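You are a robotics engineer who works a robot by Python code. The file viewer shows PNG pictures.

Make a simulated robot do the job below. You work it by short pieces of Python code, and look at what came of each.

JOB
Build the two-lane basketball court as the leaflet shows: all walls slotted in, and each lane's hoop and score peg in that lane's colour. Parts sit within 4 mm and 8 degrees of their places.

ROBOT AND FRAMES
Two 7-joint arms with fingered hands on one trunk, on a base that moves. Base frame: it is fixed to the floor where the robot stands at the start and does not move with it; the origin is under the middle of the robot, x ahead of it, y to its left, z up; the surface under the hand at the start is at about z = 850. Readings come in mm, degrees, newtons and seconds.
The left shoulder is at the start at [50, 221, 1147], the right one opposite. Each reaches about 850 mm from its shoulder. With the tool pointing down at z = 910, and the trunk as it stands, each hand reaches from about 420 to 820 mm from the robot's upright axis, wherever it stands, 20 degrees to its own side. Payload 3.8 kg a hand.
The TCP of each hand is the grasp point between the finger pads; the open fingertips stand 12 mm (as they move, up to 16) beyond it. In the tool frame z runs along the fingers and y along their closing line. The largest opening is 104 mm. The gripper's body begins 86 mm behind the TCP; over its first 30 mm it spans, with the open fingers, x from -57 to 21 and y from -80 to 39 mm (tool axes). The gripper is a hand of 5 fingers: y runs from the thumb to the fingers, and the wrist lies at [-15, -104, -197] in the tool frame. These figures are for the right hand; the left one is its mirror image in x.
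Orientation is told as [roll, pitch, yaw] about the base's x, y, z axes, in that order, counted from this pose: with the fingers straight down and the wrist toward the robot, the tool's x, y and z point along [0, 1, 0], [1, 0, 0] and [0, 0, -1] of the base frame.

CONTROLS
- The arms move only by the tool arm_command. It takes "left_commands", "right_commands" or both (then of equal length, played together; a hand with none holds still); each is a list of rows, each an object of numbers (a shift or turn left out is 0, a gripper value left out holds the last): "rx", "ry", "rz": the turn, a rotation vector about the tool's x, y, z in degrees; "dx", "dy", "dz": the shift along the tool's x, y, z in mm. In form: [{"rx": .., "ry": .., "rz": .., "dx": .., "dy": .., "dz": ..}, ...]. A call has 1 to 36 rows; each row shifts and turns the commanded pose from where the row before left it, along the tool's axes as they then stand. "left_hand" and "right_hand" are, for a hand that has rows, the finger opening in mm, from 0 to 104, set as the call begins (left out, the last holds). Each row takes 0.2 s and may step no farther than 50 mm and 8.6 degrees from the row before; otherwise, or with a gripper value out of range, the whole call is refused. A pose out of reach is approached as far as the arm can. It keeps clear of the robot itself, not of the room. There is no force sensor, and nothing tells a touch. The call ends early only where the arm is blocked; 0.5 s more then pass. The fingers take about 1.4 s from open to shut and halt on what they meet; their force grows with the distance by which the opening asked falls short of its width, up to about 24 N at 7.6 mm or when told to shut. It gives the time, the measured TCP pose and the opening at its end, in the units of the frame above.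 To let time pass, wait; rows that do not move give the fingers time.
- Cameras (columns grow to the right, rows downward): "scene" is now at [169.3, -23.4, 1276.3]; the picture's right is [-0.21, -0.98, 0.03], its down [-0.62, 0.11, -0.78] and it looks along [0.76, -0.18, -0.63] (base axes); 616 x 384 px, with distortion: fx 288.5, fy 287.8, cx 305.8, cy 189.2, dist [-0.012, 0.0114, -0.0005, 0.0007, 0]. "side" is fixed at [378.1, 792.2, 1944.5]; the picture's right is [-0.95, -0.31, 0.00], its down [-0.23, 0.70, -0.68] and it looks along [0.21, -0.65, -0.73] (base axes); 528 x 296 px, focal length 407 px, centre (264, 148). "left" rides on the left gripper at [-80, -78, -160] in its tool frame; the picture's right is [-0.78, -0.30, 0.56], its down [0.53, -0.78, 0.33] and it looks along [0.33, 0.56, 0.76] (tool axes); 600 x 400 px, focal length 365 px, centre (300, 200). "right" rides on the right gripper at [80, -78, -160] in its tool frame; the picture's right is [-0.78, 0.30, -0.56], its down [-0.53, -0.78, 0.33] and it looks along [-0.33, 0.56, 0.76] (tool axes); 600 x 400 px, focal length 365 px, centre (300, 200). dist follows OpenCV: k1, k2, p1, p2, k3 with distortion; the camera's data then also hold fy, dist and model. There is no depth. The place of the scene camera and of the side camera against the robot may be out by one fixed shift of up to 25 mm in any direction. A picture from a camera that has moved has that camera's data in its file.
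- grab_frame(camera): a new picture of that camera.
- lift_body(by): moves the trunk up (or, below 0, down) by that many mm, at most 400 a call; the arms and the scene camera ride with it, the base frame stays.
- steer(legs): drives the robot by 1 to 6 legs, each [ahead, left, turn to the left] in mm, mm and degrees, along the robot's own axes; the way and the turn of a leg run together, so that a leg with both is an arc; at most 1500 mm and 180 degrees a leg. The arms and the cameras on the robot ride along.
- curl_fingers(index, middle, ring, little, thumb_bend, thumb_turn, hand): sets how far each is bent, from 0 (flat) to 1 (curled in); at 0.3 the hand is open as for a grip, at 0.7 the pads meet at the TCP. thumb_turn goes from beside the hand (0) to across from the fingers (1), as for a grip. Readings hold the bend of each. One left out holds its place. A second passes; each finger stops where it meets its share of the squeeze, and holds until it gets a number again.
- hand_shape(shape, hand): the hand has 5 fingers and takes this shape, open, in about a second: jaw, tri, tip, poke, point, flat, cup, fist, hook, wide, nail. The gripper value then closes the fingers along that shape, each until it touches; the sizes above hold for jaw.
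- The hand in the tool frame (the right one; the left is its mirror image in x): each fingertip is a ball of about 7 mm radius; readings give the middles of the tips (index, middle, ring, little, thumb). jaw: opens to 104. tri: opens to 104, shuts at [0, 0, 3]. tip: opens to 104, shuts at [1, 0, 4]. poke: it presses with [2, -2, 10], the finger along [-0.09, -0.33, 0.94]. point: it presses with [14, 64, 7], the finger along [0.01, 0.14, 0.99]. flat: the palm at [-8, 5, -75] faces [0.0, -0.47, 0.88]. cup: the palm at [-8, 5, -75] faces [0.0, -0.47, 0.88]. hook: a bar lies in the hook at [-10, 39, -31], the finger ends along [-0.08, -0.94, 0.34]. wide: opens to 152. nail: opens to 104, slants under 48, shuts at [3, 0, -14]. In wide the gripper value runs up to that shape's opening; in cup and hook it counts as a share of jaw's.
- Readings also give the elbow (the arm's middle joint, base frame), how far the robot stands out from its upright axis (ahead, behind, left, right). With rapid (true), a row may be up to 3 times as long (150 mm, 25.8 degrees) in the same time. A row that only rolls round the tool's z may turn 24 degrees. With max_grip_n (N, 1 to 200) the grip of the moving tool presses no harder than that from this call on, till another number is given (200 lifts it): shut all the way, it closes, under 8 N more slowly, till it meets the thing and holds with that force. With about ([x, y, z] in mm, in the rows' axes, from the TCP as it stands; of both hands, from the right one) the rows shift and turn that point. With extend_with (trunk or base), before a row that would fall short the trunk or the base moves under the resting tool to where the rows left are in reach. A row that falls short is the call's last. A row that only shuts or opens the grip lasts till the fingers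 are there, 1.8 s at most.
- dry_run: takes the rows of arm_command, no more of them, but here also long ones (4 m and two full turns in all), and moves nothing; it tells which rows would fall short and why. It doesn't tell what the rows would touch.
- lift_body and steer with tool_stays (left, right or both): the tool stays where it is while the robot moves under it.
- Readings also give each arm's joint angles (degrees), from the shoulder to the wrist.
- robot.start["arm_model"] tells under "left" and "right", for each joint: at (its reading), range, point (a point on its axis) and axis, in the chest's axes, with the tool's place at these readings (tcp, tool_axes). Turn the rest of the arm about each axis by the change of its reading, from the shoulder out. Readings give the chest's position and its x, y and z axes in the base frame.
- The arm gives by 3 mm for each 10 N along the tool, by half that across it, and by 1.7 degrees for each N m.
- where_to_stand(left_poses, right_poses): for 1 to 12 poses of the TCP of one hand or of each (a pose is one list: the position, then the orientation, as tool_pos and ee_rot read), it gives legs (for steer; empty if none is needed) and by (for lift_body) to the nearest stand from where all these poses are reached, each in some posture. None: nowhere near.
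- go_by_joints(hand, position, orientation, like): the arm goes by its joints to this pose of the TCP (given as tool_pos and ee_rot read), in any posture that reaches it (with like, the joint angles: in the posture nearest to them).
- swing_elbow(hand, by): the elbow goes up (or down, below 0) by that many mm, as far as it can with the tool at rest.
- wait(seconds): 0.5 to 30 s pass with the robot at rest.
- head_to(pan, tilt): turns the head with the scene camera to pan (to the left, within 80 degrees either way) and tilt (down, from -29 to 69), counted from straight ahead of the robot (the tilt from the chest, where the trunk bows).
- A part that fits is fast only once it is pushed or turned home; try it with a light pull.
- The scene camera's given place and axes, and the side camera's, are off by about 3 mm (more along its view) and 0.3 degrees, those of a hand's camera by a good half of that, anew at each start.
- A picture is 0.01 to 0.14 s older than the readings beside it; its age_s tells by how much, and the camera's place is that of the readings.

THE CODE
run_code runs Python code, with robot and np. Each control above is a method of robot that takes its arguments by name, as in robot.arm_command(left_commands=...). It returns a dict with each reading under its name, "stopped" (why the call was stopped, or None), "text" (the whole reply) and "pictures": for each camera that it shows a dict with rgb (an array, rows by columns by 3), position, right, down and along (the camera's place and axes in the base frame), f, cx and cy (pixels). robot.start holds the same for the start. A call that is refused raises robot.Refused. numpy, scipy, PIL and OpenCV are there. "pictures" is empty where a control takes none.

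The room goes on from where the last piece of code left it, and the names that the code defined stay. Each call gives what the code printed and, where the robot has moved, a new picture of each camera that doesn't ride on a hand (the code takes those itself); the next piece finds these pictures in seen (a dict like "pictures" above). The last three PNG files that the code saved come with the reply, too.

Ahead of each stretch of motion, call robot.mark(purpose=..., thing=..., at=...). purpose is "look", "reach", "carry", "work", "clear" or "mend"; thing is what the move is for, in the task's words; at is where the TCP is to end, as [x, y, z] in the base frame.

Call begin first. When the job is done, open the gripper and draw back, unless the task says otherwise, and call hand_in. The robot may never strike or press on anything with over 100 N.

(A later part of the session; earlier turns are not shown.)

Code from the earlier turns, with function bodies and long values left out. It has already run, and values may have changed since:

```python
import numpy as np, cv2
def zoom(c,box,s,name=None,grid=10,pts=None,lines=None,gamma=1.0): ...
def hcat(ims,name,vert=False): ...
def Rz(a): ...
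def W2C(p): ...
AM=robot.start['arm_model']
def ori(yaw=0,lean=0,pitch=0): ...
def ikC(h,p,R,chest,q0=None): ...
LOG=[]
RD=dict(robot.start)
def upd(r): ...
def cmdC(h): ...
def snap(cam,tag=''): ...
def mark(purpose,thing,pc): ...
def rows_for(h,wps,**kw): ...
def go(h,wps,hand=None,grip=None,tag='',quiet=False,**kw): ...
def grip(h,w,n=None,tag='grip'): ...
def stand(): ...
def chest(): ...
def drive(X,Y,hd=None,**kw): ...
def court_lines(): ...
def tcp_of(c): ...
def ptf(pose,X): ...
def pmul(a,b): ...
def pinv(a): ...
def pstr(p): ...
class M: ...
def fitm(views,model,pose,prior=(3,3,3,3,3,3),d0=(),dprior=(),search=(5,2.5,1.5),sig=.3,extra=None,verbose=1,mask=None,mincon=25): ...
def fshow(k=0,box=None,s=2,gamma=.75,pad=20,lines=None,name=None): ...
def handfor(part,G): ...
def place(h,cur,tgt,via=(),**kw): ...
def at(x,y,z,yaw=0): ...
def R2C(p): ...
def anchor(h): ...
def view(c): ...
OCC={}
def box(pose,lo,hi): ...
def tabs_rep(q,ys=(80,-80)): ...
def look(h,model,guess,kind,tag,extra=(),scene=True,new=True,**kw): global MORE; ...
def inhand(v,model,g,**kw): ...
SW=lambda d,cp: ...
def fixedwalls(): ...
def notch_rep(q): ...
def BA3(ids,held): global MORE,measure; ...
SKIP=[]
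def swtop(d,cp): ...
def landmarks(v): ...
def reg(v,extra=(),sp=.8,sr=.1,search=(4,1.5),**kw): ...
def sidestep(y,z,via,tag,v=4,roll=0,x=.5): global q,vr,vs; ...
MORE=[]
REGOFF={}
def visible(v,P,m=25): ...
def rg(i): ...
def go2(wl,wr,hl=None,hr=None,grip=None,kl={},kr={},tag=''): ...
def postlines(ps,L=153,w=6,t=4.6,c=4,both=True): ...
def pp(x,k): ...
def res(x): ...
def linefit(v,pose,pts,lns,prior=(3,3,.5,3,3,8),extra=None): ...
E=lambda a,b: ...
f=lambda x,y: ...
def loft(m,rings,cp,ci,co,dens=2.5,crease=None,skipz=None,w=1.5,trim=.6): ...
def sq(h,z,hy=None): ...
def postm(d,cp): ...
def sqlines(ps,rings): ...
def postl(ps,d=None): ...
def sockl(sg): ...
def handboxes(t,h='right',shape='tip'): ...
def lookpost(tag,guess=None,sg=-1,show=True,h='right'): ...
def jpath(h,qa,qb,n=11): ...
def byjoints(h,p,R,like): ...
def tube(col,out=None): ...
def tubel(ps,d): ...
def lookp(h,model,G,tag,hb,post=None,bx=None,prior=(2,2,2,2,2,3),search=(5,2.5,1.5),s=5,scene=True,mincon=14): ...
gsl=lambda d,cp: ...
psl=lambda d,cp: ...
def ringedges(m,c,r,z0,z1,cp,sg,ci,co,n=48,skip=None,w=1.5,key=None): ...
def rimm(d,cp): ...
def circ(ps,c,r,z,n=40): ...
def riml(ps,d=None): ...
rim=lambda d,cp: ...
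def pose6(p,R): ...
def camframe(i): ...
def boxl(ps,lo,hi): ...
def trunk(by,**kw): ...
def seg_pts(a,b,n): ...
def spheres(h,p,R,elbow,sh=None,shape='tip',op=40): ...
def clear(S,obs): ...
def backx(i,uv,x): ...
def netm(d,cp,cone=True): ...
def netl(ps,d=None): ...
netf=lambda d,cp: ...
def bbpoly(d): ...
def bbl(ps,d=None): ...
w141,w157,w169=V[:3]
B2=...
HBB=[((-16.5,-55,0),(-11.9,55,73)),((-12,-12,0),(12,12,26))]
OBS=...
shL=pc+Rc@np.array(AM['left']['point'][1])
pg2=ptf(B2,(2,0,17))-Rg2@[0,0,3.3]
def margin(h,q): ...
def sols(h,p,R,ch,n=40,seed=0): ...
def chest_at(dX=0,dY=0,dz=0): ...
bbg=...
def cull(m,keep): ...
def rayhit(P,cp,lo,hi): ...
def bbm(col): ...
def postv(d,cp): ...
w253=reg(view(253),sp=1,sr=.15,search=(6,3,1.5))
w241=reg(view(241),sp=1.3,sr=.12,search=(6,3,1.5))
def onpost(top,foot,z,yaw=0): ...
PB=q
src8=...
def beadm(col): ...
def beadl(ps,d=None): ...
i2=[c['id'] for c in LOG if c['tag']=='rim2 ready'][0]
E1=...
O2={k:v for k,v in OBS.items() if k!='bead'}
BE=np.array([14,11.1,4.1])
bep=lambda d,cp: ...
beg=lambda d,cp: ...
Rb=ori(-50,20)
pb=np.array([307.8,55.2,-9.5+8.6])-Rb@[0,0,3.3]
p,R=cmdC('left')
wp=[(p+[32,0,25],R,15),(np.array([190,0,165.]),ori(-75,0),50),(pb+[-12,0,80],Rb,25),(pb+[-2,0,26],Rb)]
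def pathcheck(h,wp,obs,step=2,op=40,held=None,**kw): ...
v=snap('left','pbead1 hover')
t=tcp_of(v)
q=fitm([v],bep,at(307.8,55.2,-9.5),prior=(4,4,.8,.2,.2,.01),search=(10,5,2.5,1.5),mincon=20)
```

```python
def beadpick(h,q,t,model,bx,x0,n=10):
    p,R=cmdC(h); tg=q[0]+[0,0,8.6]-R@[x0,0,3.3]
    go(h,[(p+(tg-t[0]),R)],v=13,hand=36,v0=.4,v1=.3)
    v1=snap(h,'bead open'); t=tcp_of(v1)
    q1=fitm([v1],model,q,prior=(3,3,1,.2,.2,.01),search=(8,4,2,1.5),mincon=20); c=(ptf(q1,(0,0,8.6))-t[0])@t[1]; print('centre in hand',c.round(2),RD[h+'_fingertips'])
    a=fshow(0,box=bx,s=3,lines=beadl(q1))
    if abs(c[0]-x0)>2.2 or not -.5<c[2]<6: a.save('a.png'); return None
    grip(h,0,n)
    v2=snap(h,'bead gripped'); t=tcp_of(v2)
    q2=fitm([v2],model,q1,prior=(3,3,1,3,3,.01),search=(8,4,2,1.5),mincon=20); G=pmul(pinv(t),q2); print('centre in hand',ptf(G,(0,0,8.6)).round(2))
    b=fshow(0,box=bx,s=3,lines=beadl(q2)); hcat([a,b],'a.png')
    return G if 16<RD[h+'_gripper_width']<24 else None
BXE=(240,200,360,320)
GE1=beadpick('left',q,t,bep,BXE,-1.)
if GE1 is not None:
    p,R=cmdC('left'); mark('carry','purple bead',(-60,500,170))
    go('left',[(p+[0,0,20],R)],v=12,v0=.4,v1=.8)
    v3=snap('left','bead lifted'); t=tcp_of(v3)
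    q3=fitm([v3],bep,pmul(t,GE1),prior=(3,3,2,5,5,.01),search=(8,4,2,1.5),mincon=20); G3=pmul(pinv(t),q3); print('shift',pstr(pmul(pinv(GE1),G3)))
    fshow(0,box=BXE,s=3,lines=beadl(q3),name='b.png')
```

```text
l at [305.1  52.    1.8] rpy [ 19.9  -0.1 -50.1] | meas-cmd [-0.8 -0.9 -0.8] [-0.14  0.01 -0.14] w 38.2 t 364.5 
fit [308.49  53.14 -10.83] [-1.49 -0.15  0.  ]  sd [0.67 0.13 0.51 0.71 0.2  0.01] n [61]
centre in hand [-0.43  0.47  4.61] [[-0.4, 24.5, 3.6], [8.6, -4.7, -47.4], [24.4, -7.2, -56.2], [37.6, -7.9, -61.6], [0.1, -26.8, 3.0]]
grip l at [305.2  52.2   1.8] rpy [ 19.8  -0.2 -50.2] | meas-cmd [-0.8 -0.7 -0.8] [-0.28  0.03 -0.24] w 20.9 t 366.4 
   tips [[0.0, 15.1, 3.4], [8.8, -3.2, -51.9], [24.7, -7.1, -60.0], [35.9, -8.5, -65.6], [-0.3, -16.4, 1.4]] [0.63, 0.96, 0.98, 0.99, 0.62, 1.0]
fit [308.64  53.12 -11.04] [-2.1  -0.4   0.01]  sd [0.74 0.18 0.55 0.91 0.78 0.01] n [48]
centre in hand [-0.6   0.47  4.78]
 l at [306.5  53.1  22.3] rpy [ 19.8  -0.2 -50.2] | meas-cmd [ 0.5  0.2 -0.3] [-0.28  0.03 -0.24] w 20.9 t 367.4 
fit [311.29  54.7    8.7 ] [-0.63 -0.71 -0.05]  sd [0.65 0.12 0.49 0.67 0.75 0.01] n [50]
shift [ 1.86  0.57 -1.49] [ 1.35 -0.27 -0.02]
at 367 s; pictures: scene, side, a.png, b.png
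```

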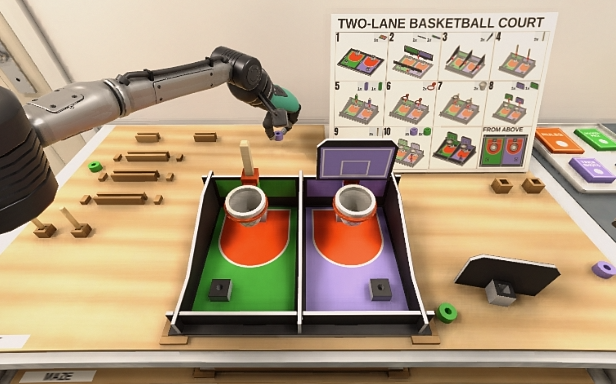

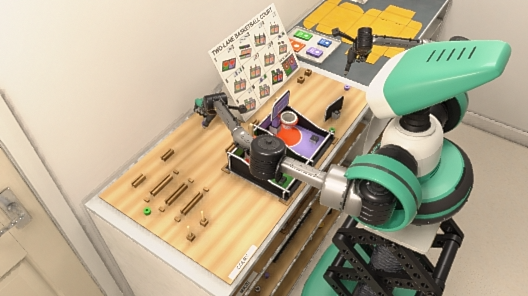

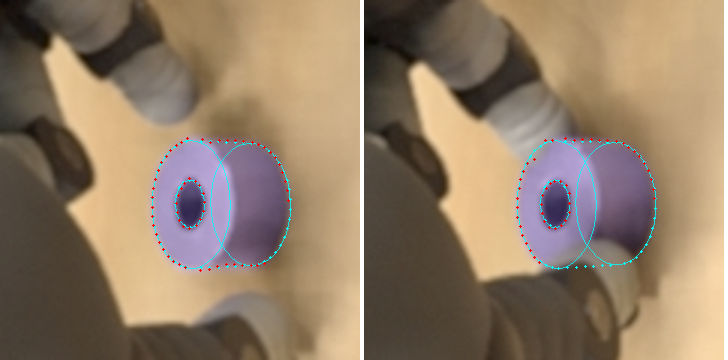

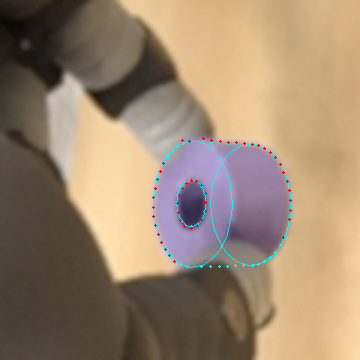

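```python
p,R=cmdC('left')
OBS.pop('bead',None); OBS['pegs']=[box(at(48,379.4,-9.5),(-10,-10,0),(10,10,64)),box(at(48,442,-9.5),(-10,-10,0),(10,10,64))]; OBS.pop('net1',None)
wp=[(np.array([290,85,110.]),R,40),(np.array([150,270,150.]),ori(-55,20),70),(np.array([-85,318,75.]),ori(-62,20))]
ok=pathcheck('left',wp,OBS,op=22,v0=.4,acc=.25)
```

```text
[303.  58.  37.] [-96. 255. 251.] gpost:46(cam) leaf:60(hand) grim:70(cam) pboard:77(cam) bw:84(cam) s2:87(ca
[291.  81.  93.] [-102.  290.  257.] gpost:59(cam) leaf:79(hand) pboard:96(cam) wall:102(hand) grim:109(cam) gne
[249. 139. 122.] [-131.  365.  262.] gpost:81(cam) s3:111(hand) bw:119(hand) grim:129(hand) gnet:141(cam) wall:1
[202. 202. 135.] [-176.  427.  262.] s3:102(hand) bw:105(hand) gpost:119(hand) grim:140(hand) gnet:160(hand) wal
[147. 258. 142.] [-236.  474.  264.] bw:103(hand) s3:107(hand) gpost:131(hand) pegs:142(hand) grim:149(hand) gne
[ 75. 285. 126.] [-310.  506.  270.] pegs:89(hand) bw:106(hand) s3:112(hand) grim:142(hand) gpost:145(hand) gnet
[  0. 301. 102.] [-390.  516.  287.] pegs:75(hand) s3:116(hand) bw:140(hand) grim:146(hand) gnet:148(hand) gpost
[-61. 313.  83.] [-460.  506.  306.] pegs:108(hand) s3:127(hand) grim:163(hand) gnet:168(hand) bw:189(hand) gpos
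[-85. 318.  75.] [-486.  497.  309.] pegs:120(hand) s3:133(hand) grim:177(hand) gnet:182(hand) bw:211(hand) gpos
17 every row is in reach
at 367 s; pictures: scene, side
```

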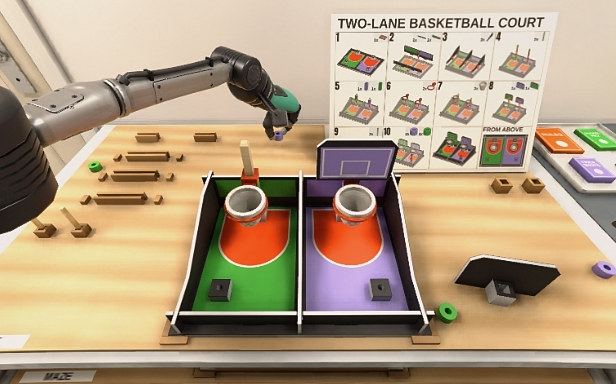

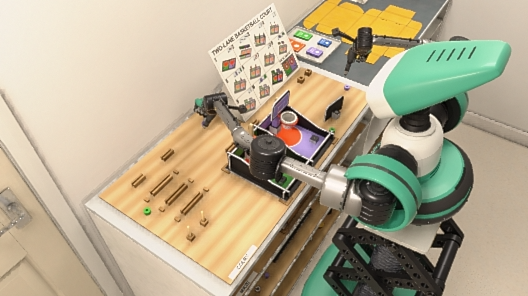

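```python
mark('carry','purple bead',(-85,318,75))
go('left',wp,v0=.4,acc=.25,v1=.2)
v=snap('left','bead parked'); t=tcp_of(v); q3=fitm([v],bep,pmul(t,G3),prior=(3,3,2,5,5,.01),search=(8,4,2,1.5),mincon=20); print('shift',pstr(pmul(pinv(G3),pmul(pinv(t),q3))),RD['left_joint angles'])
s0=stand(); print(s0)
mark('reach','green backboard',pg2)
drive(s0[0]-40,s0[1]+150); anchor('left'); anchor('right')
r=upd(robot.hand_shape(shape='tip',hand='right')); print(r['stopped'],RD['right_fingertips'],RD['right_joint angles'],RD['left_gripper_width'])
vr=snap('right','bb2 hover'); vs=snap('scene','S4'); vl=snap('left')
REGOFF['scene']=np.array([2.9,3.05,0,0,0,0]); MORE[:]=[]
ws=reg(vs,sp=4,sr=.3,search=(16,8,4,1.5))
hcat([zoom(vr,(0,0,600,400),1.5,None,0,lines=bbl(B2)),zoom(ws,(0,0,616,384),1.5,None,0,lines=bbl(B2)+court_lines())],'a.png',True)
```

```text
l at [-84.3 317.1  74.7] rpy [ 20.    0.2 -61.7] | meas-cmd [ 0.7 -0.9 -0.3] [0.18 0.09 0.26] w 20.8 t 371.3 
fit [-80.39 318.37  59.03] [ -0.45  -0.48 -11.61]  sd [0.73 0.14 0.55 0.69 0.7  0.01] n [49]
shift [ 0.98  0.41 -0.73] [0.03 0.15 0.  ] [114.8, 117.8, -105.4, 141.8, 94.7, -55.5, -46.2]
[-438.09    4.14    0.06]
None [-477.1  152.8    0.2]
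anchor l at [-124.6  470.9   73.8] rpy [ 20.    0.1 -61.6] | meas-cmd [ 0.2  2.9 -1.3] [-0.02 -0.03 -0.04] w 20.8 t 373.3 
anchor r at [ -69.9 -278.6  125. ] rpy [  9.9   0.1 -77.8] | meas-cmd [1.2 1.3 0.3] [-0.05  0.1  -0.05] w 74.8 t 373.3 
None [[0.2, 58.3, 2.0], [-9.3, -2.4, -46.4], [-24.7, -7.3, -54.8], [-37.0, -7.5, -61.6], [-0.4, -59.0, 2.0]] [140.1, 94.8, -122.8, 131.0, 55.1, -104.6, 110.5] 20.8
reg #279 scene [ 2.5   2.92 -0.47 -0.02 -0.04  0.03] sd [1.58 1.15 1.26 0.13 0.2  0.1 ] n [194] rms 0.13
at 376 s; pictures: scene, side, a.png
```

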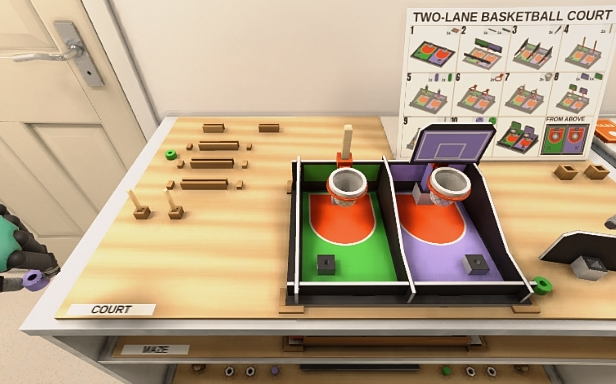

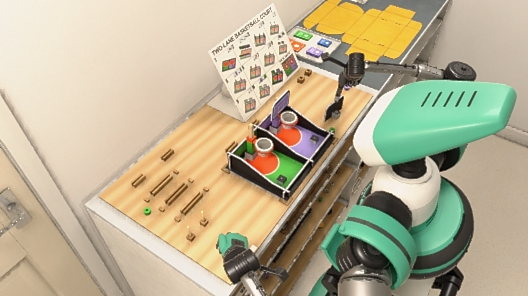

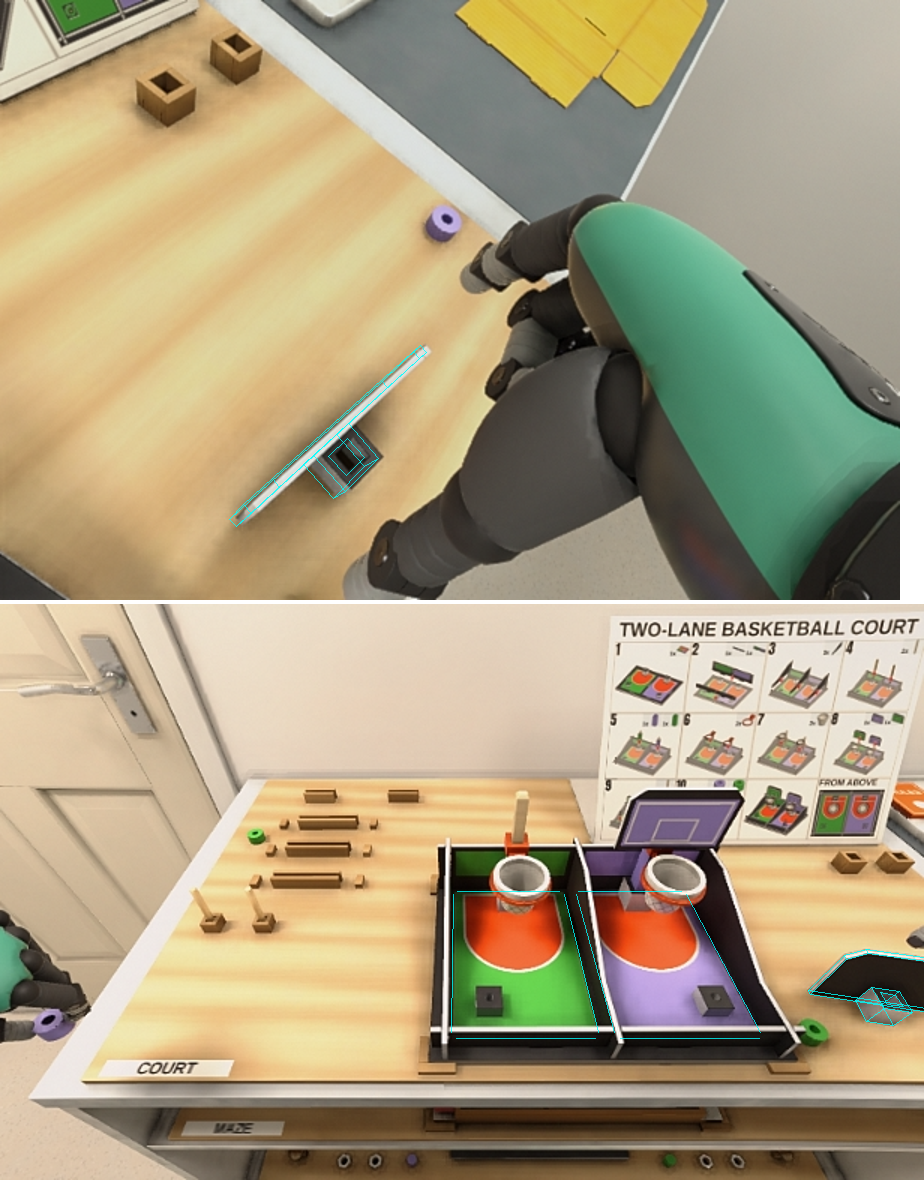

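```python
REGOFF['scene']=np.array([2.6,2.9,-.3,0,0,0]); t=tcp_of(vr); e=t[0]-cmdC('right')[0]
q=fitm([vr],bbg,B2,prior=(3,3,1,.3,.3,2),search=(6,3,1.5),mincon=16); print(t[0],e)
fshow(0,s=3,name='a.png')
Rg2=ori(-99,14); back=q[1][:,0]; tg=ptf(q,(3.5,0,17))-Rg2@[0,0,3.3]
wp=[(tg-e+back*6+[0,0,70],ori(-94,14),15),(tg-e+back*3+[0,0,30],Rg2,10),(tg-e,Rg2)]
OBS['plate2']=[box(q,*HBB[0])]; OBS['gbead']=[box(at(-94.6,-200,-9.5),(-11,-11,0),(11,11,14))]
ok=pathcheck('right',wp,OBS,v=20,step=2)
G2=pmul(pinv((tg,Rg2)),q); Hd=handfor(at(78.5,78,172),G2)
wc=[(tg+[0,0,50],ori(-92,14),30),(np.array([-60,-230,190.]),ori(-40,14),50),(np.array([-20,-40,225.]),ori(30,14),60),(np.array([60,70,210.]),ori(82,14),15),Hd]
rows,_=rows_for('right',wp+wc+[(Hd[0]-[0,0,72],Hd[1])],v=45,w=10,v0=1,v1=1); print(len(rows),robot.dry_run(right_commands=rows[:36])['text'].split('\n')[0][:300])
```

```text
fit [ -69.1  -282.72   -6.4 ] [ -0.25   0.58 169.1 ]  sd [0.15 0.23 0.85 0.21 0.1  0.07] n [110]
[ -71.64 -281.24  124.08] [-0.56 -1.36 -0.65]
[ -72. -280.  120.] [-416. -363.  273.] plate2:41(hand) gbead:112(hand) s1:117(hand) prim:149(hand) pboard:150(cam)
[ -77. -280.   95.] [-407. -362.  276.] plate2:19(hand) gbead:89(hand) s1:103(hand) pboard:134(cam) prim:139(hand) 
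[ -77. -280.   60.] [-392. -361.  270.] plate2:7(hand) gbead:60(hand) s1:83(hand) pboard:111(cam) prim:125(hand) pn
[ -74. -280.   27.] [-382. -360.  263.] plate2:6(hand) gbead:40(hand) s1:70(hand) pboard:93(cam) prim:120(hand) pne
[ -73. -281.   14.] [-380. -359.  260.] plate2:5(hand) gbead:32(hand) s1:64(hand) pboard:89(cam) pnet:119(wrist) pr
9 every row is in reach
24 every row is in reach
at 379 s; pictures: scene, side, a.png
```

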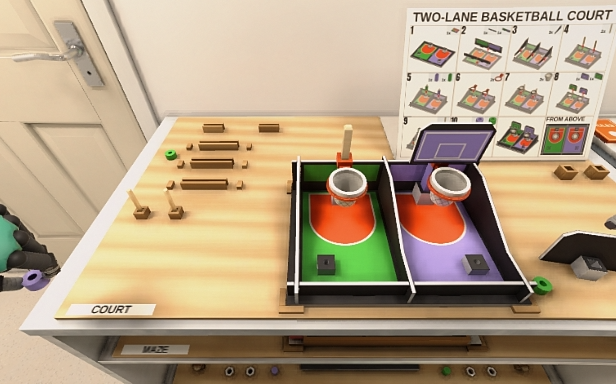

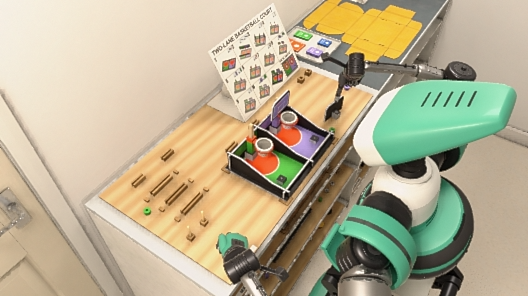

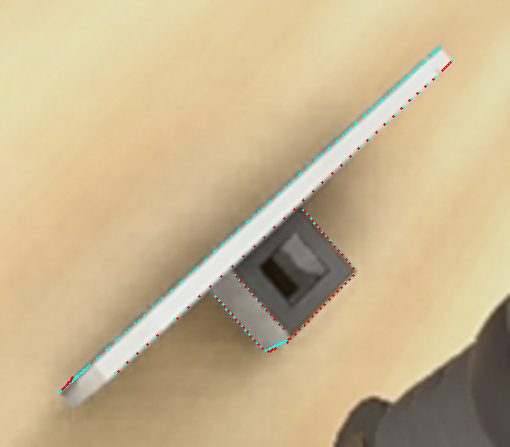

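```python
q=fitm([vr],bbg,at(-69,-282.7,-9.7,169.1),prior=(3,3,.15,.2,.2,2),search=(4,2,1.5),mincon=16)
back=q[1][:,0]; tg=ptf(q,(3.5,0,17))-Rg2@[0,0,3.3]
wp=[(tg-e+back*8+[0,0,72],ori(-95,14),15),(tg-e+back*4+[0,0,35],Rg2,10),(tg-e,Rg2)]
rows,_=rows_for('right',wp,v=18,v0=.4,acc=.25,v1=.25); txt=robot.dry_run(right_commands=rows)['text'].split('\n')[0]; print(txt)
assert txt.startswith('every')
go('right',wp,v=18,hand=42,v0=.4,acc=.25,v1=.25)
print(W2C(RD['right_elbow']).round(0),RD['right_joint angles'])
v1=snap('right','bb2 open'); t=tcp_of(v1); tips=[ptf(t,x) for x in RD['right_fingertips']]
q1=fitm([v1],bbg,q,prior=(3,3,1,.5,.5,2),search=(8,4,2,1.5),mincon=16)
print('tips in board axes',[((x-q1[0])@q1[1]).round(1) for x in (tips[0],tips[4])])
BXG=(140,60,400,400); fshow(0,box=BXG,s=2,lines=bbl(q1),name='a.png')
```

```text
fit [ -70.14 -283.46   -9.71] [ -0.5    0.03 168.97]  sd [0.11 0.1  0.15 0.24 0.11 0.08] n [111]
every row is in reach
 r at [ -73.2 -281.9   11. ] rpy [ 14.    0.2 -98.9] | meas-cmd [ 0.7 -0.4 -0.1] [ 0.2  -0.03  0.06] w 41.4 t 383.2 
[-377. -356.  278.] [124.3, 85.2, -131.2, 126.6, 50.2, -98.7, 146.5]
fit [ -70.03 -284.17  -11.65] [  0.36  -0.23 169.09]  sd [0.12 0.15 0.19 0.21 0.09 0.04] n [177]
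tips in board axes [array([ 1.9, 25.9, 17. ]), array([  4.1, -30.9,  18.5])]
at 383 s; pictures: scene, side, a.png
```

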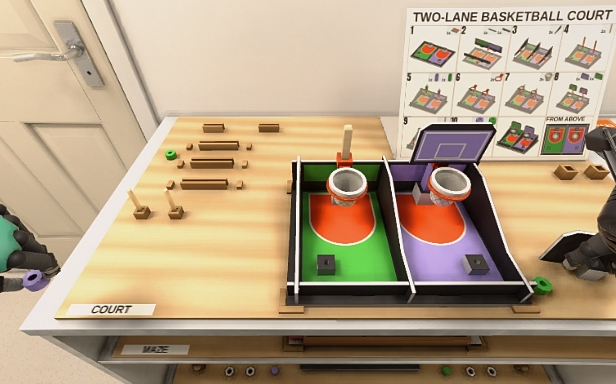

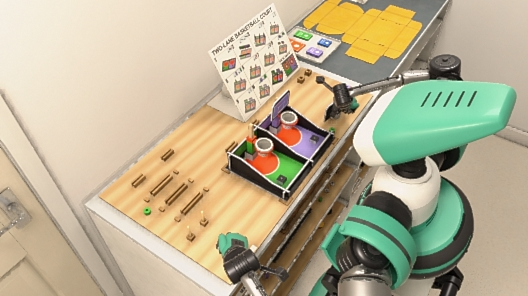

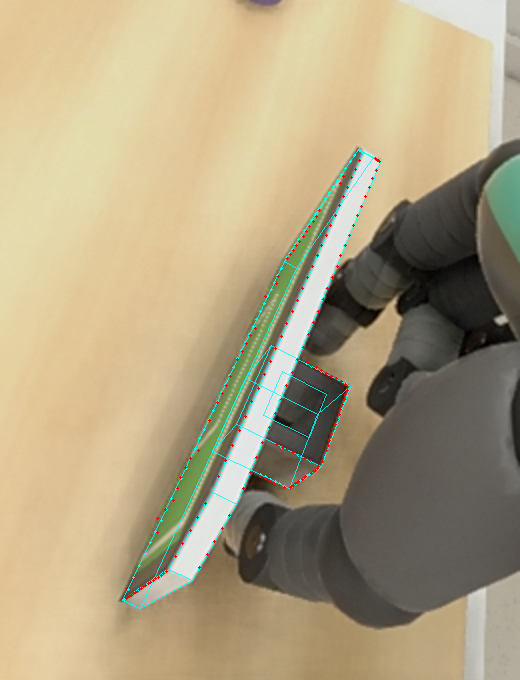

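```python
grip('right',0,14)
v2=snap('right','bb2 gripped'); t=tcp_of(v2)
q2=fitm([v2],bbg,q1,prior=(3,3,1.5,3,3,5),search=(14,7,3,1.5),mincon=16); GB=pmul(pinv(t),q2); tips=[ptf(t,x) for x in RD['right_fingertips']]
print('in hand',pstr(GB),'tips in board axes',[((x-q2[0])@q2[1]).round(1) for x in (tips[0],tips[4])])
a=fshow(0,box=BXG,s=1.6,lines=bbl(q2))
if 18<RD['right_gripper_width']<25:
    p,R=cmdC('right'); mark('carry','green backboard',(83,78,120))
    go('right',[(p+[0,0,20],R)],v=10,v0=.3,v1=.8)
    v3=snap('right','bb2 lifted'); t=tcp_of(v3)
    q3=fitm([v3],bbg,pmul(t,GB),prior=(2,2,2,4,6,4),search=(12,6,3,1.5),mincon=16); G3=pmul(pinv(t),q3); print('shift in hand',pstr(pmul(pinv(GB),G3)))
    hcat([a,fshow(0,box=BXG,s=1.6,lines=bbl(q3))],'a.png'); GB=G3
    OBS.pop('plate2',None); Hd=handfor(at(77,78,173),GB)
    wc=[(np.array([-70,-275,90.]),ori(-88,14),30),(np.array([-60,-215,190.]),ori(-40,14),50),(np.array([-25,-30,222.]),ori(30,14),60),(Hd[0]+[-18,-6,14],Rz(-8)@Hd[1],12),Hd]
    heldb=lambda H:[('board',ptf(pmul(H,GB),(-14,y,z)),4) for y in np.linspace(-54,54,9) for z in(3,70)]+[('collar',ptf(pmul(H,GB),(0,0,12)),15)]
    ok=pathcheck('right',wc+[(Hd[0]-[0,0,72],Hd[1])],OBS,op=22,held=heldb,step=3,v=40,w=8)
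```

```text
grip r at [ -73.4 -281.8   11.2] rpy [ 14.    0.2 -98.9] | meas-cmd [ 0.5 -0.4  0.1] [ 0.2  -0.03  0.06] w 20.8 t 384.5 
   tips [[1.0, 15.6, 4.2], [-9.1, -4.1, -49.2], [-24.9, -7.6, -56.1], [-35.8, -9.1, -63.7], [-0.2, -17.8, 2.9]] [0.63, 0.94, 0.96, 0.97, 0.62, 1.0]
fit [ -70.87 -284.22  -14.2 ] [  0.42  -0.96 169.93]  sd [0.14 0.24 0.35 0.23 0.09 0.05] n [157]
in hand [-2.74  1.66 23.87] [-179.09   14.88 -178.83] tips in board axes [array([ 1.2, 14.2, 19.8]), array([  3.3, -19.2,  21.1])]
 r at [ -73.6 -282.    30.6] rpy [ 14.    0.3 -98.9] | meas-cmd [ 0.3 -0.5 -0.5] [ 0.3  -0.05  0.06] w 19.7 t 385.8 
fit [ -71.33 -283.97    9.76] [ -0.91  -1.26 169.61]  sd [0.2  0.35 0.61 0.3  0.09 0.06] n [153]
shift in hand [-0.02 -0.95  2.08] [-1.28 -0.18 -0.27]
[ -73. -280.   43.] [-388. -360.  270.] gbead:40(board) s1:68(board) pboard:100(cam) prim:121(hand) pnet:126(hand) 
[ -68. -263.  109.] [-418. -363.  280.] s1:68(board) gbead:85(board) prim:107(board) pnet:112(board) pboard:137(boa
[ -63. -234.  158.] [-447. -361.  299.] s1:101(board) prim:108(board) pnet:110(board) gbead:131(board) pboard:138(b
[ -55. -190.  192.] [-444. -361.  298.] pboard:90(board) pnet:108(board) prim:109(board) s1:113(board) ppost:138(bo
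[ -44. -132.  204.] [-409. -362.  288.] pboard:44(board) ppost:73(board) pnet:86(board) prim:91(board) s1:117(board
[-32. -71. 215.] [-349. -352.  272.] pboard:43(board) ppost:69(board) pnet:95(board) prim:102(board) gpost:127(b
[ -9. -17. 218.] [-277. -321.  257.] pboard:63(hand) gpost:72(board) ppost:90(hand) gnet:100(board) pnet:103(col
[ 27.  30. 214.] [-206. -262.  250.] gpost:46(board) pboard:57(collar) grim:93(board) gnet:94(collar) pnet:104(b
[ 65.  71. 206.] [-154. -178.  273.] gpost:24(collar) pboard:45(board) grim:80(collar) gnet:85(collar) ppost:96(
[ 81.  77. 130.] [-147. -156.  248.] gpost:-15(collar) grim:4(collar) gnet:12(board) pboard:41(hand) s3:42(board
[ 81.  77. 123.] [-148. -156.  244.] gpost:-15(collar) grim:-3(collar) gnet:6(board) s3:35(board) s2:36(board) b
29 every row is in reach
at 386 s; pictures: scene, side, a.png
```

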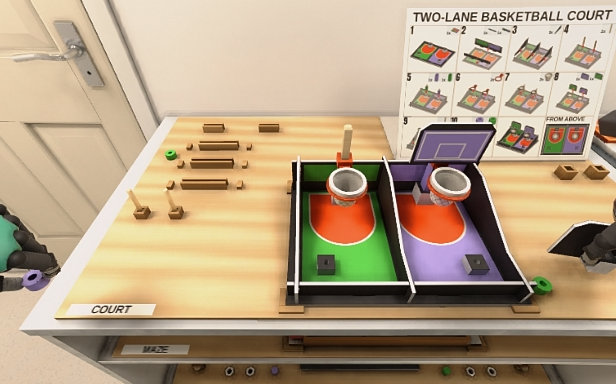

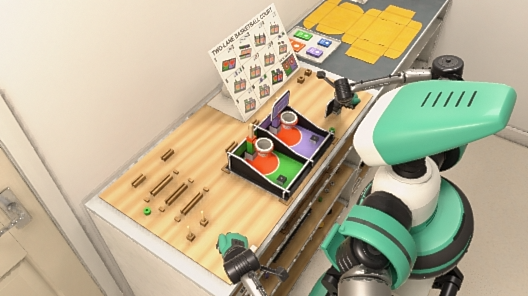

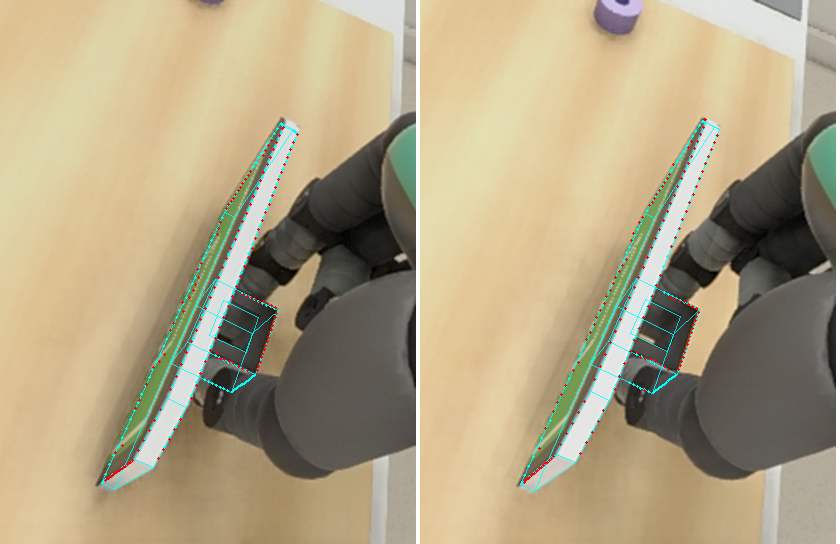

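```python
vs=snap('scene'); MORE[:]=[]; ws=reg(vs,sp=1.5,sr=.15,search=(6,3,1.5)); SKIP[:]=['gpost','ppost']
PG=fitm([w241,w253,ws],postv,at(81,78,0),prior=(.5,.5,.2,1.5,1.5,3),search=(6,3,1.5),mincon=14,verbose=2); print('green top',ptf(PG,(0,0,158.5))); SKIP[:]=[]
a=zoom(ws,(330,118,366,168),9,None,0,lines=postl(PG))
go('right',wc,v=36,w=7.5,v0=.3,acc=.2,v1=.15); print(RD['right_joint angles'],W2C(RD['right_elbow']).round(0))
REGOFF['right']=np.array([1.,0,.5,0,0,0])
q=lookp('right',bbg,GB,'bb2 over',HBB,bx=BXG,prior=(3,3,3,3,4,4),search=(10,5,2.5,1.5),s=2,mincon=16)
a.save('b.png')
```

```text
reg #284 scene [ 2.46  2.69 -0.29  0.01 -0.02  0.04] sd [1.04 0.92 0.78 0.1  0.12 0.09] n [192] rms 0.14
fit [80.71 78.    0.07] [-0.34 -0.87  0.14]  sd [0.45 0.43 0.22 0.19 0.18 1.05] n [44, 36, 3]
  #241 1:2/-0.3 2:2/-0.2 4:20/-0.5 5:20/-0.7
  #253 2:4/-0.2 3:1/-0.2 6:15/0.0 7:15/0.0 9:1/0.1
  #284 6:3/-0.1
green top [ 78.32  78.94 158.55]
 r at [ 80.6  77.1 194.7] rpy [15.  -0.7 91.6] | meas-cmd [ 0. -0.  0.] [ 0.03 -0.04  0.16] w 19.7 t 392.3 
[110.6, 22.5, -95.0, 50.1, 138.8, -90.9, -56.0] [-154. -151.  335.]
reg #285 right [1.05 0.24 1.21 0.   0.   0.01] sd [0.74 0.63 0.39 0.1  0.11 0.06] n [112] rms 0.13
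fit [ 79.32  77.45 174.45] [-0.25  0.04  0.91]  sd [0.07 0.14 0.11 0.2  0.06 0.05] n [173, 141]
in hand [-1.49 -0.06 20.54] [ 179.32   15.14 -179.31]
at 392 s; pictures: scene, side, a.png, b.png
```

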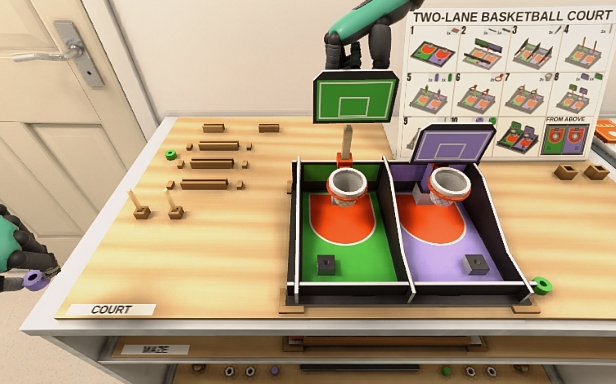

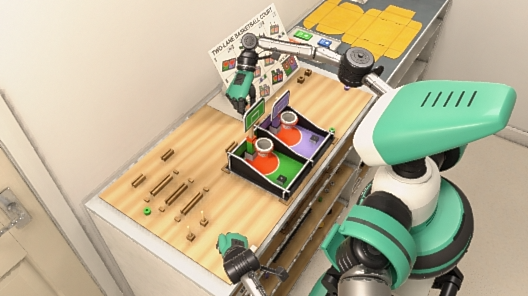

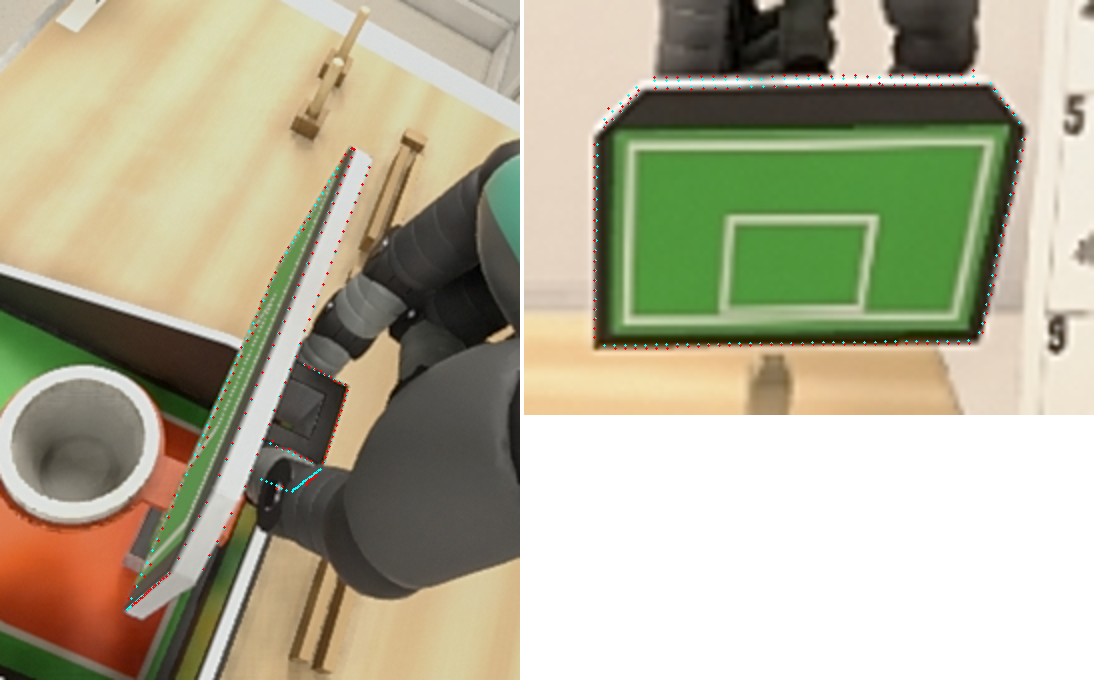

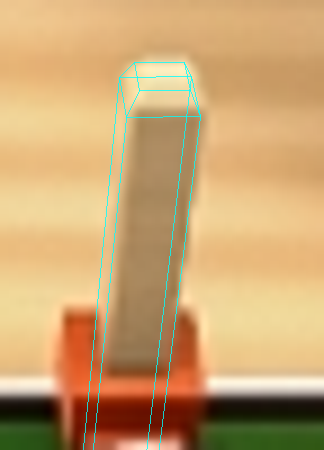

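```python
import inspect
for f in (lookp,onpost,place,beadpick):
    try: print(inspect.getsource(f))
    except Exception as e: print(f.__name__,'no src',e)
print(pstr(q))
import os; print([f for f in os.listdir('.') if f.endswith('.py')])
```

```text
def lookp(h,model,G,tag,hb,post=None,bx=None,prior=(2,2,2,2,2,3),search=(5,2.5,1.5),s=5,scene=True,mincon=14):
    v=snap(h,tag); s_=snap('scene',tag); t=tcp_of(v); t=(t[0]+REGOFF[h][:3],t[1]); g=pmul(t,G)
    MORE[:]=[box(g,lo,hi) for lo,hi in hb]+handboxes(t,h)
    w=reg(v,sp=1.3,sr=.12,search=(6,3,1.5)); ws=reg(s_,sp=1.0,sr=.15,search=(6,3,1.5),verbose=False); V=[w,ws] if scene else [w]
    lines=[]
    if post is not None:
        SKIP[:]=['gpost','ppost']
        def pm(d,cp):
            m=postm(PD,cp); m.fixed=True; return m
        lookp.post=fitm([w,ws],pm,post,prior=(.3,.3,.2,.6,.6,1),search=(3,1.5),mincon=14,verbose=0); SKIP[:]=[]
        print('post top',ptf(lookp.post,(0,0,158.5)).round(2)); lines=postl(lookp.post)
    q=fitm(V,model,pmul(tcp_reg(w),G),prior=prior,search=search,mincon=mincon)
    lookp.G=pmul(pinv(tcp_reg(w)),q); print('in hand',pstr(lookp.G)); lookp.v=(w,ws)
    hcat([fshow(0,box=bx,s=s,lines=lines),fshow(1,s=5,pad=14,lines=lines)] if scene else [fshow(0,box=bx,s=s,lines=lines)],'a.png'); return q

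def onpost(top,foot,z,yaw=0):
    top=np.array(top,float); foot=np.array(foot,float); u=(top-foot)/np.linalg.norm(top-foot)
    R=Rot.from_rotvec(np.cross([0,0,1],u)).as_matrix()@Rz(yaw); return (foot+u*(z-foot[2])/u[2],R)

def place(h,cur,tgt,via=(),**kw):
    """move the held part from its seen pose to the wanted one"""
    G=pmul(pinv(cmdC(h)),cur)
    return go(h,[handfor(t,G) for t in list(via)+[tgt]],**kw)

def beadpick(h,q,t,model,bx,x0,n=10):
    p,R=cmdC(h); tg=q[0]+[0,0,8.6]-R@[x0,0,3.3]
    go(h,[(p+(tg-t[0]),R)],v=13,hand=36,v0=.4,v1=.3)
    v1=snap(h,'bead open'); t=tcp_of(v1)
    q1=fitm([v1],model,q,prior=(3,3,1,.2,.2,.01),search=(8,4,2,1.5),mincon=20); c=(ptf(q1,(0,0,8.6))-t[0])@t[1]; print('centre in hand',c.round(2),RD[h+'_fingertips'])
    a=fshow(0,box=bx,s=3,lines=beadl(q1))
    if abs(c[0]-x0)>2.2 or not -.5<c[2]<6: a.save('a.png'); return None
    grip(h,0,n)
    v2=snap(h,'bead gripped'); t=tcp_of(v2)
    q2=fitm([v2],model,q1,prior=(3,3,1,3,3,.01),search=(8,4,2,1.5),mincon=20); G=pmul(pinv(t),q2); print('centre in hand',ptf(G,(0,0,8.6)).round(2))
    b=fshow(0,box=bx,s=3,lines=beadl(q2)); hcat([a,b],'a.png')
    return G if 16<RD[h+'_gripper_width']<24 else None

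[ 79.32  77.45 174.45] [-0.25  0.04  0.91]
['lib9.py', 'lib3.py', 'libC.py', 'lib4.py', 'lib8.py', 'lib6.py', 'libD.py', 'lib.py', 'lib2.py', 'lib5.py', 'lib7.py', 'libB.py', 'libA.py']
at 392 s; pictures: none, as the robot has not moved
```

```python
import re,glob
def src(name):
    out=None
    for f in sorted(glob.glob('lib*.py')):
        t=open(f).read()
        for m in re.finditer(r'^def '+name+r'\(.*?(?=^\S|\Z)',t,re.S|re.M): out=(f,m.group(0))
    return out
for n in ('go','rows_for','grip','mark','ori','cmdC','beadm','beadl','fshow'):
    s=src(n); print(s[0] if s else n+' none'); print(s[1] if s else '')
```

```text
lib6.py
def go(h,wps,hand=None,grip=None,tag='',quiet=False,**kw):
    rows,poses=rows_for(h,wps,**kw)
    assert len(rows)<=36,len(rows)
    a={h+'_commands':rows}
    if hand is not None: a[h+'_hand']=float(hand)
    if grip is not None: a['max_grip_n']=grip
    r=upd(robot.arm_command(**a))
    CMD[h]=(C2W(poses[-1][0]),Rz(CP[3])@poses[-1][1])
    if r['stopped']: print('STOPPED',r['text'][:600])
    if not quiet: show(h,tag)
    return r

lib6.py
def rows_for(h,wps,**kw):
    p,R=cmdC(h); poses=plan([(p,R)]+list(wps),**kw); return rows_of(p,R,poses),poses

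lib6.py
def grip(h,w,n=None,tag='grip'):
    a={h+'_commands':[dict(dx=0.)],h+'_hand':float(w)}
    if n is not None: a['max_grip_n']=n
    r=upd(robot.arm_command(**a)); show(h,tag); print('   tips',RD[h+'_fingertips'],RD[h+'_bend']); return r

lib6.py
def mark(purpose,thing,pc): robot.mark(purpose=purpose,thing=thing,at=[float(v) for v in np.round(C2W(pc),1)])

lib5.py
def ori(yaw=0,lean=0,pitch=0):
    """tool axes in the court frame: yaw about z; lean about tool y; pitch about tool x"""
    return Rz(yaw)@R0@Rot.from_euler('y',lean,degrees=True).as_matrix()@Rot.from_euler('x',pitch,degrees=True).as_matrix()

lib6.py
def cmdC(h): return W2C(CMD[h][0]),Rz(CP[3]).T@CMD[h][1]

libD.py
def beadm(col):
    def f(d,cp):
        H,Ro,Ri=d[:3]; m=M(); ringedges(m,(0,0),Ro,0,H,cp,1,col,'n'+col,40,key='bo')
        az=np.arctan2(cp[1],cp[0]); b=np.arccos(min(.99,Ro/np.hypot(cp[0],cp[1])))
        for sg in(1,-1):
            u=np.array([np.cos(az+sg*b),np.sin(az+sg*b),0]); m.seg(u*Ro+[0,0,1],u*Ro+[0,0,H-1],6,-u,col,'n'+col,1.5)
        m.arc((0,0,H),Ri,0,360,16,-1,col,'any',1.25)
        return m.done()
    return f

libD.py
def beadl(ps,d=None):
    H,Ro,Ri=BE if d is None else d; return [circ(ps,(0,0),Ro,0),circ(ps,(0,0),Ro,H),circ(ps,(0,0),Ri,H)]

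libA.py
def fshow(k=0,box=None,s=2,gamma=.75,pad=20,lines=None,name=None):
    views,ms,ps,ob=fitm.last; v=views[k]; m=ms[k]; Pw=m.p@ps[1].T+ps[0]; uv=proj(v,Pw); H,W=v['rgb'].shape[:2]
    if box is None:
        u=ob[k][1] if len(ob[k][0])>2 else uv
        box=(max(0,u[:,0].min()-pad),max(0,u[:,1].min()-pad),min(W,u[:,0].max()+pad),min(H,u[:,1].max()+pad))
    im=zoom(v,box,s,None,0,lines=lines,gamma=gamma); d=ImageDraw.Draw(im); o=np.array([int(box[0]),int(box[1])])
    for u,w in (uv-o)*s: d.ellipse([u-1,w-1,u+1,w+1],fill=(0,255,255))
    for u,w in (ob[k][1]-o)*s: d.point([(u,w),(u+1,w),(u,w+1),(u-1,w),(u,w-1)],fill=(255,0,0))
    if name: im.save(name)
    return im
at 392 s; pictures: none, as the robot has not moved
```

```python
GB=lookp.G
TP=(78.5,78.2,158.5);FP=(81,78,0)
tg=onpost(TP,FP,161.5)
G_=pmul(pinv(cmdC('right')),q); mark('carry','green backboard',handfor(tg,G_)[0])
place('right',q,tg,v=8)
q=lookp('right',bbg,GB,'gboard over post',HBB,bx=BXG,prior=(2,2,2,3,3,3),search=(8,4,2,1.5),s=2,mincon=16)
print(pstr(tg))
```

```text
r at [ 79.4  76.6 181.8] rpy [14.1 -0.6 90.4] | meas-cmd [ 0.  -1.2  0.1] [-0.24  0.   -0.15] w 19.7 t 393.8 
reg #287 right [ 1.07  0.21  0.5  -0.02  0.02  0.12] sd [0.74 0.62 0.38 0.1  0.12 0.07] n [103] rms 0.13
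fit [ 78.97  77.94 161.22] [-0.32 -1.07 -0.16]  sd [0.07 0.11 0.09 0.18 0.06 0.05] n [166, 126]
in hand [-1.54  0.04 20.59] [ 179.16   15.15 -179.33]
[ 78.45  78.2  161.5 ] [-0.07 -0.9   0.  ]
at 394 s; pictures: scene, side, a.png
```

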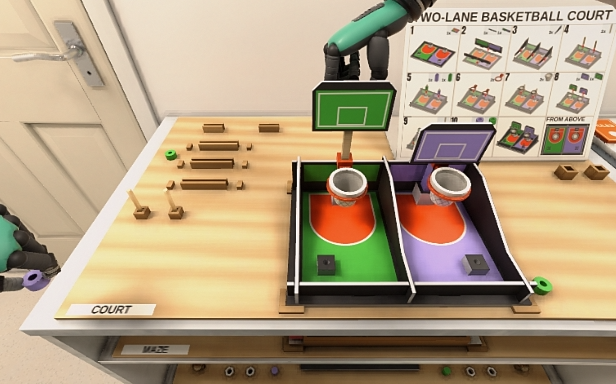

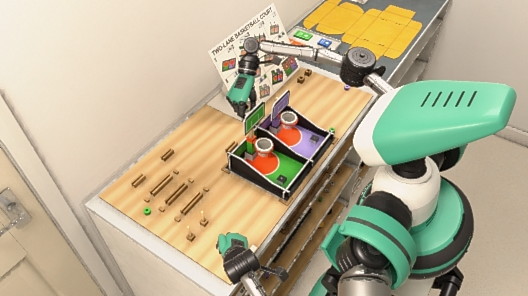

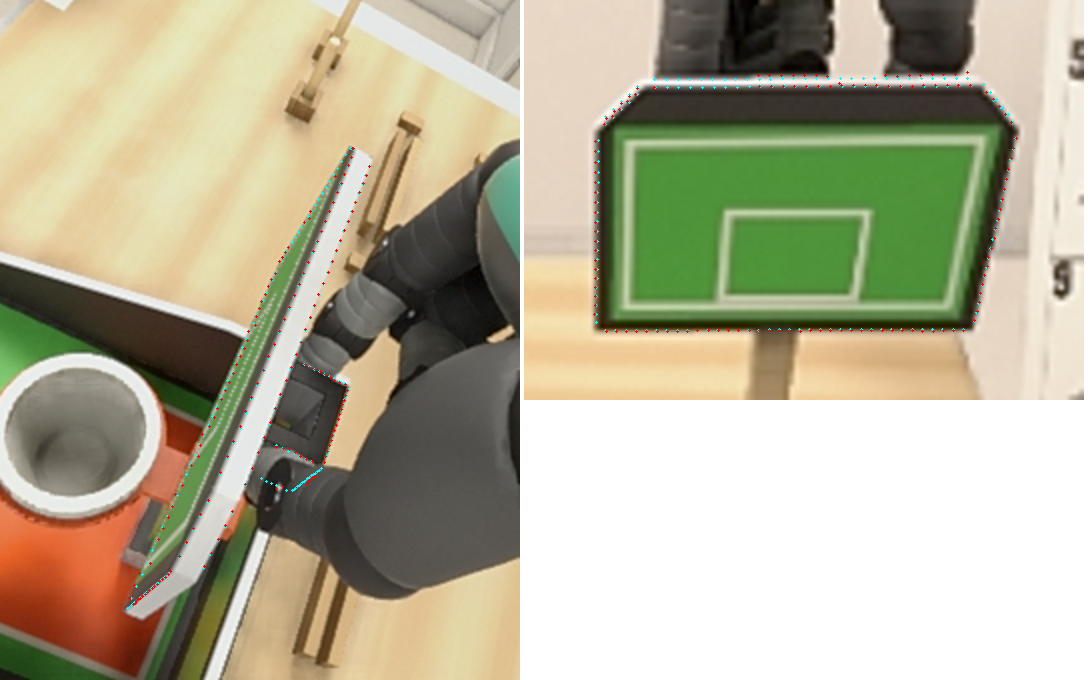

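```python
GB=lookp.G
G_=pmul(pinv(cmdC('right')),q); mark('work','green backboard',handfor(onpost(TP,FP,99.5),G_)[0])
place('right',q,onpost(TP,FP,152),via=[onpost(TP,FP,160)],v=5,blend=1,v0=.4,v1=.8)
q=lookp('right',bbg,GB,'gboard on post',HBB,bx=BXG,prior=(2,2,2,3,3,3),search=(8,4,2,1.5),s=2,mincon=16)
print('shift',pstr(pmul(pinv(GB),lookp.G)))
```

```text
r at [ 80.6  75.7 170.3] rpy [14.1 -1.  90.5] | meas-cmd [ 1.5 -2.3 -2.2] [-0.08 -0.16 -0.21] w 19.7 t 394.9 
reg #289 right [ 2.    0.66 -0.37  0.01 -0.01  0.05] sd [0.69 0.63 0.38 0.1  0.11 0.06] n [98] rms 0.14
fit [ 78.65  78.   151.81] [ 0.36 -0.93  0.01]  sd [0.07 0.12 0.11 0.18 0.06 0.04] n [170, 146]
in hand [-1.45  0.03 20.44] [ 179.4    15.14 -179.47]
shift [-0.05 -0.02  0.17] [0.28 0.   0.13]
at 395 s; pictures: scene, side, a.png
```

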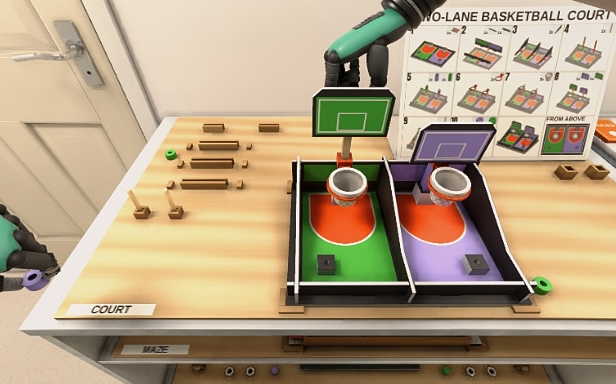

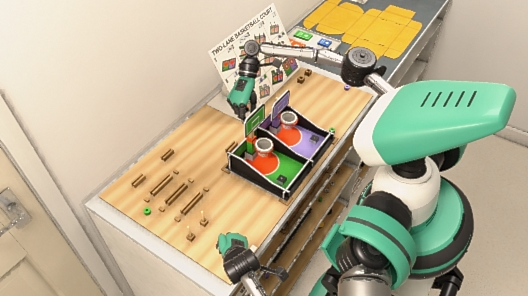

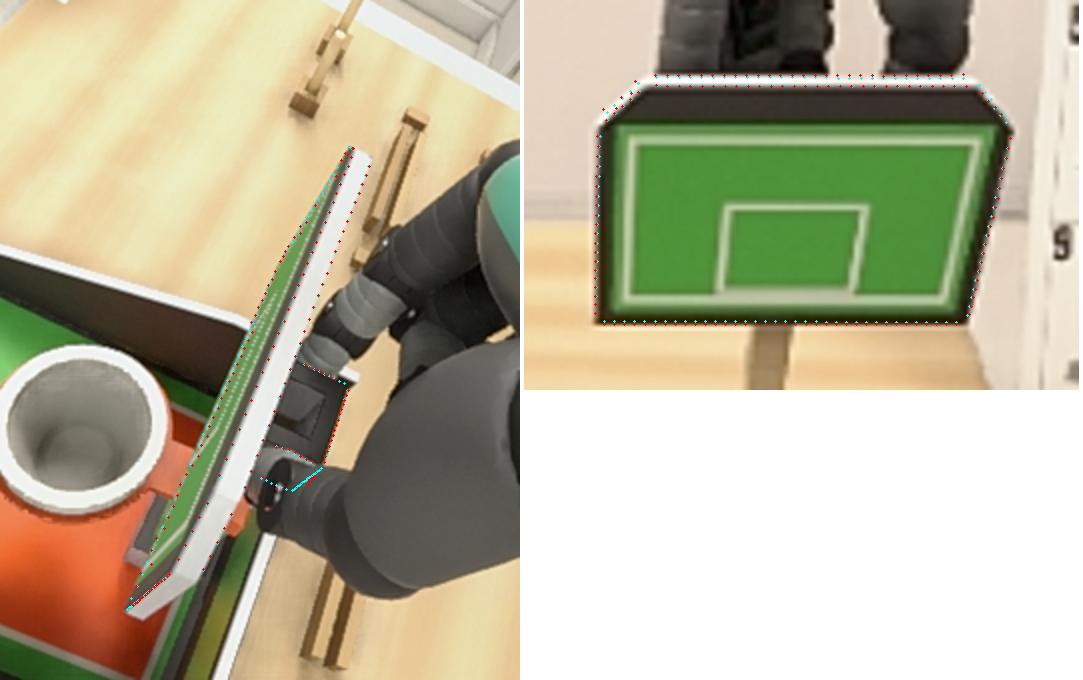

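```python
GB=lookp.G
place('right',q,onpost(TP,FP,99.7),v=12)
q=lookp('right',bbg,GB,'gboard down',HBB,bx=BXG,prior=(2,2,2,3,3,3),search=(8,4,2,1.5),s=2,mincon=16)
print('shift',pstr(pmul(pinv(GB),lookp.G)))
```

```text
r at [ 80.8  77.6 121.1] rpy [14.2 -0.6 90.5] | meas-cmd [ 0.9 -0.7  0.7] [-0.06 -0.09 -0.19] w 18.4 t 396.8 
reg #291 right [ 1.44 -0.02  0.25  0.04  0.12  0.05] sd [1.41 0.58 0.71 0.11 0.28 0.06] n [86] rms 0.17
fit [ 80.28  78.64 101.06] [ 1.14 -2.04  1.2 ]  sd [0.08 0.14 0.16 0.2  0.07 0.04] n [145, 103]
in hand [-2.33 -0.29 20.39] [-179.63   16.36  179.25]
shift [ 0.86 -0.31 -0.19] [ 1.31 -1.23  1.21]
at 397 s; pictures: scene, side, a.png
```

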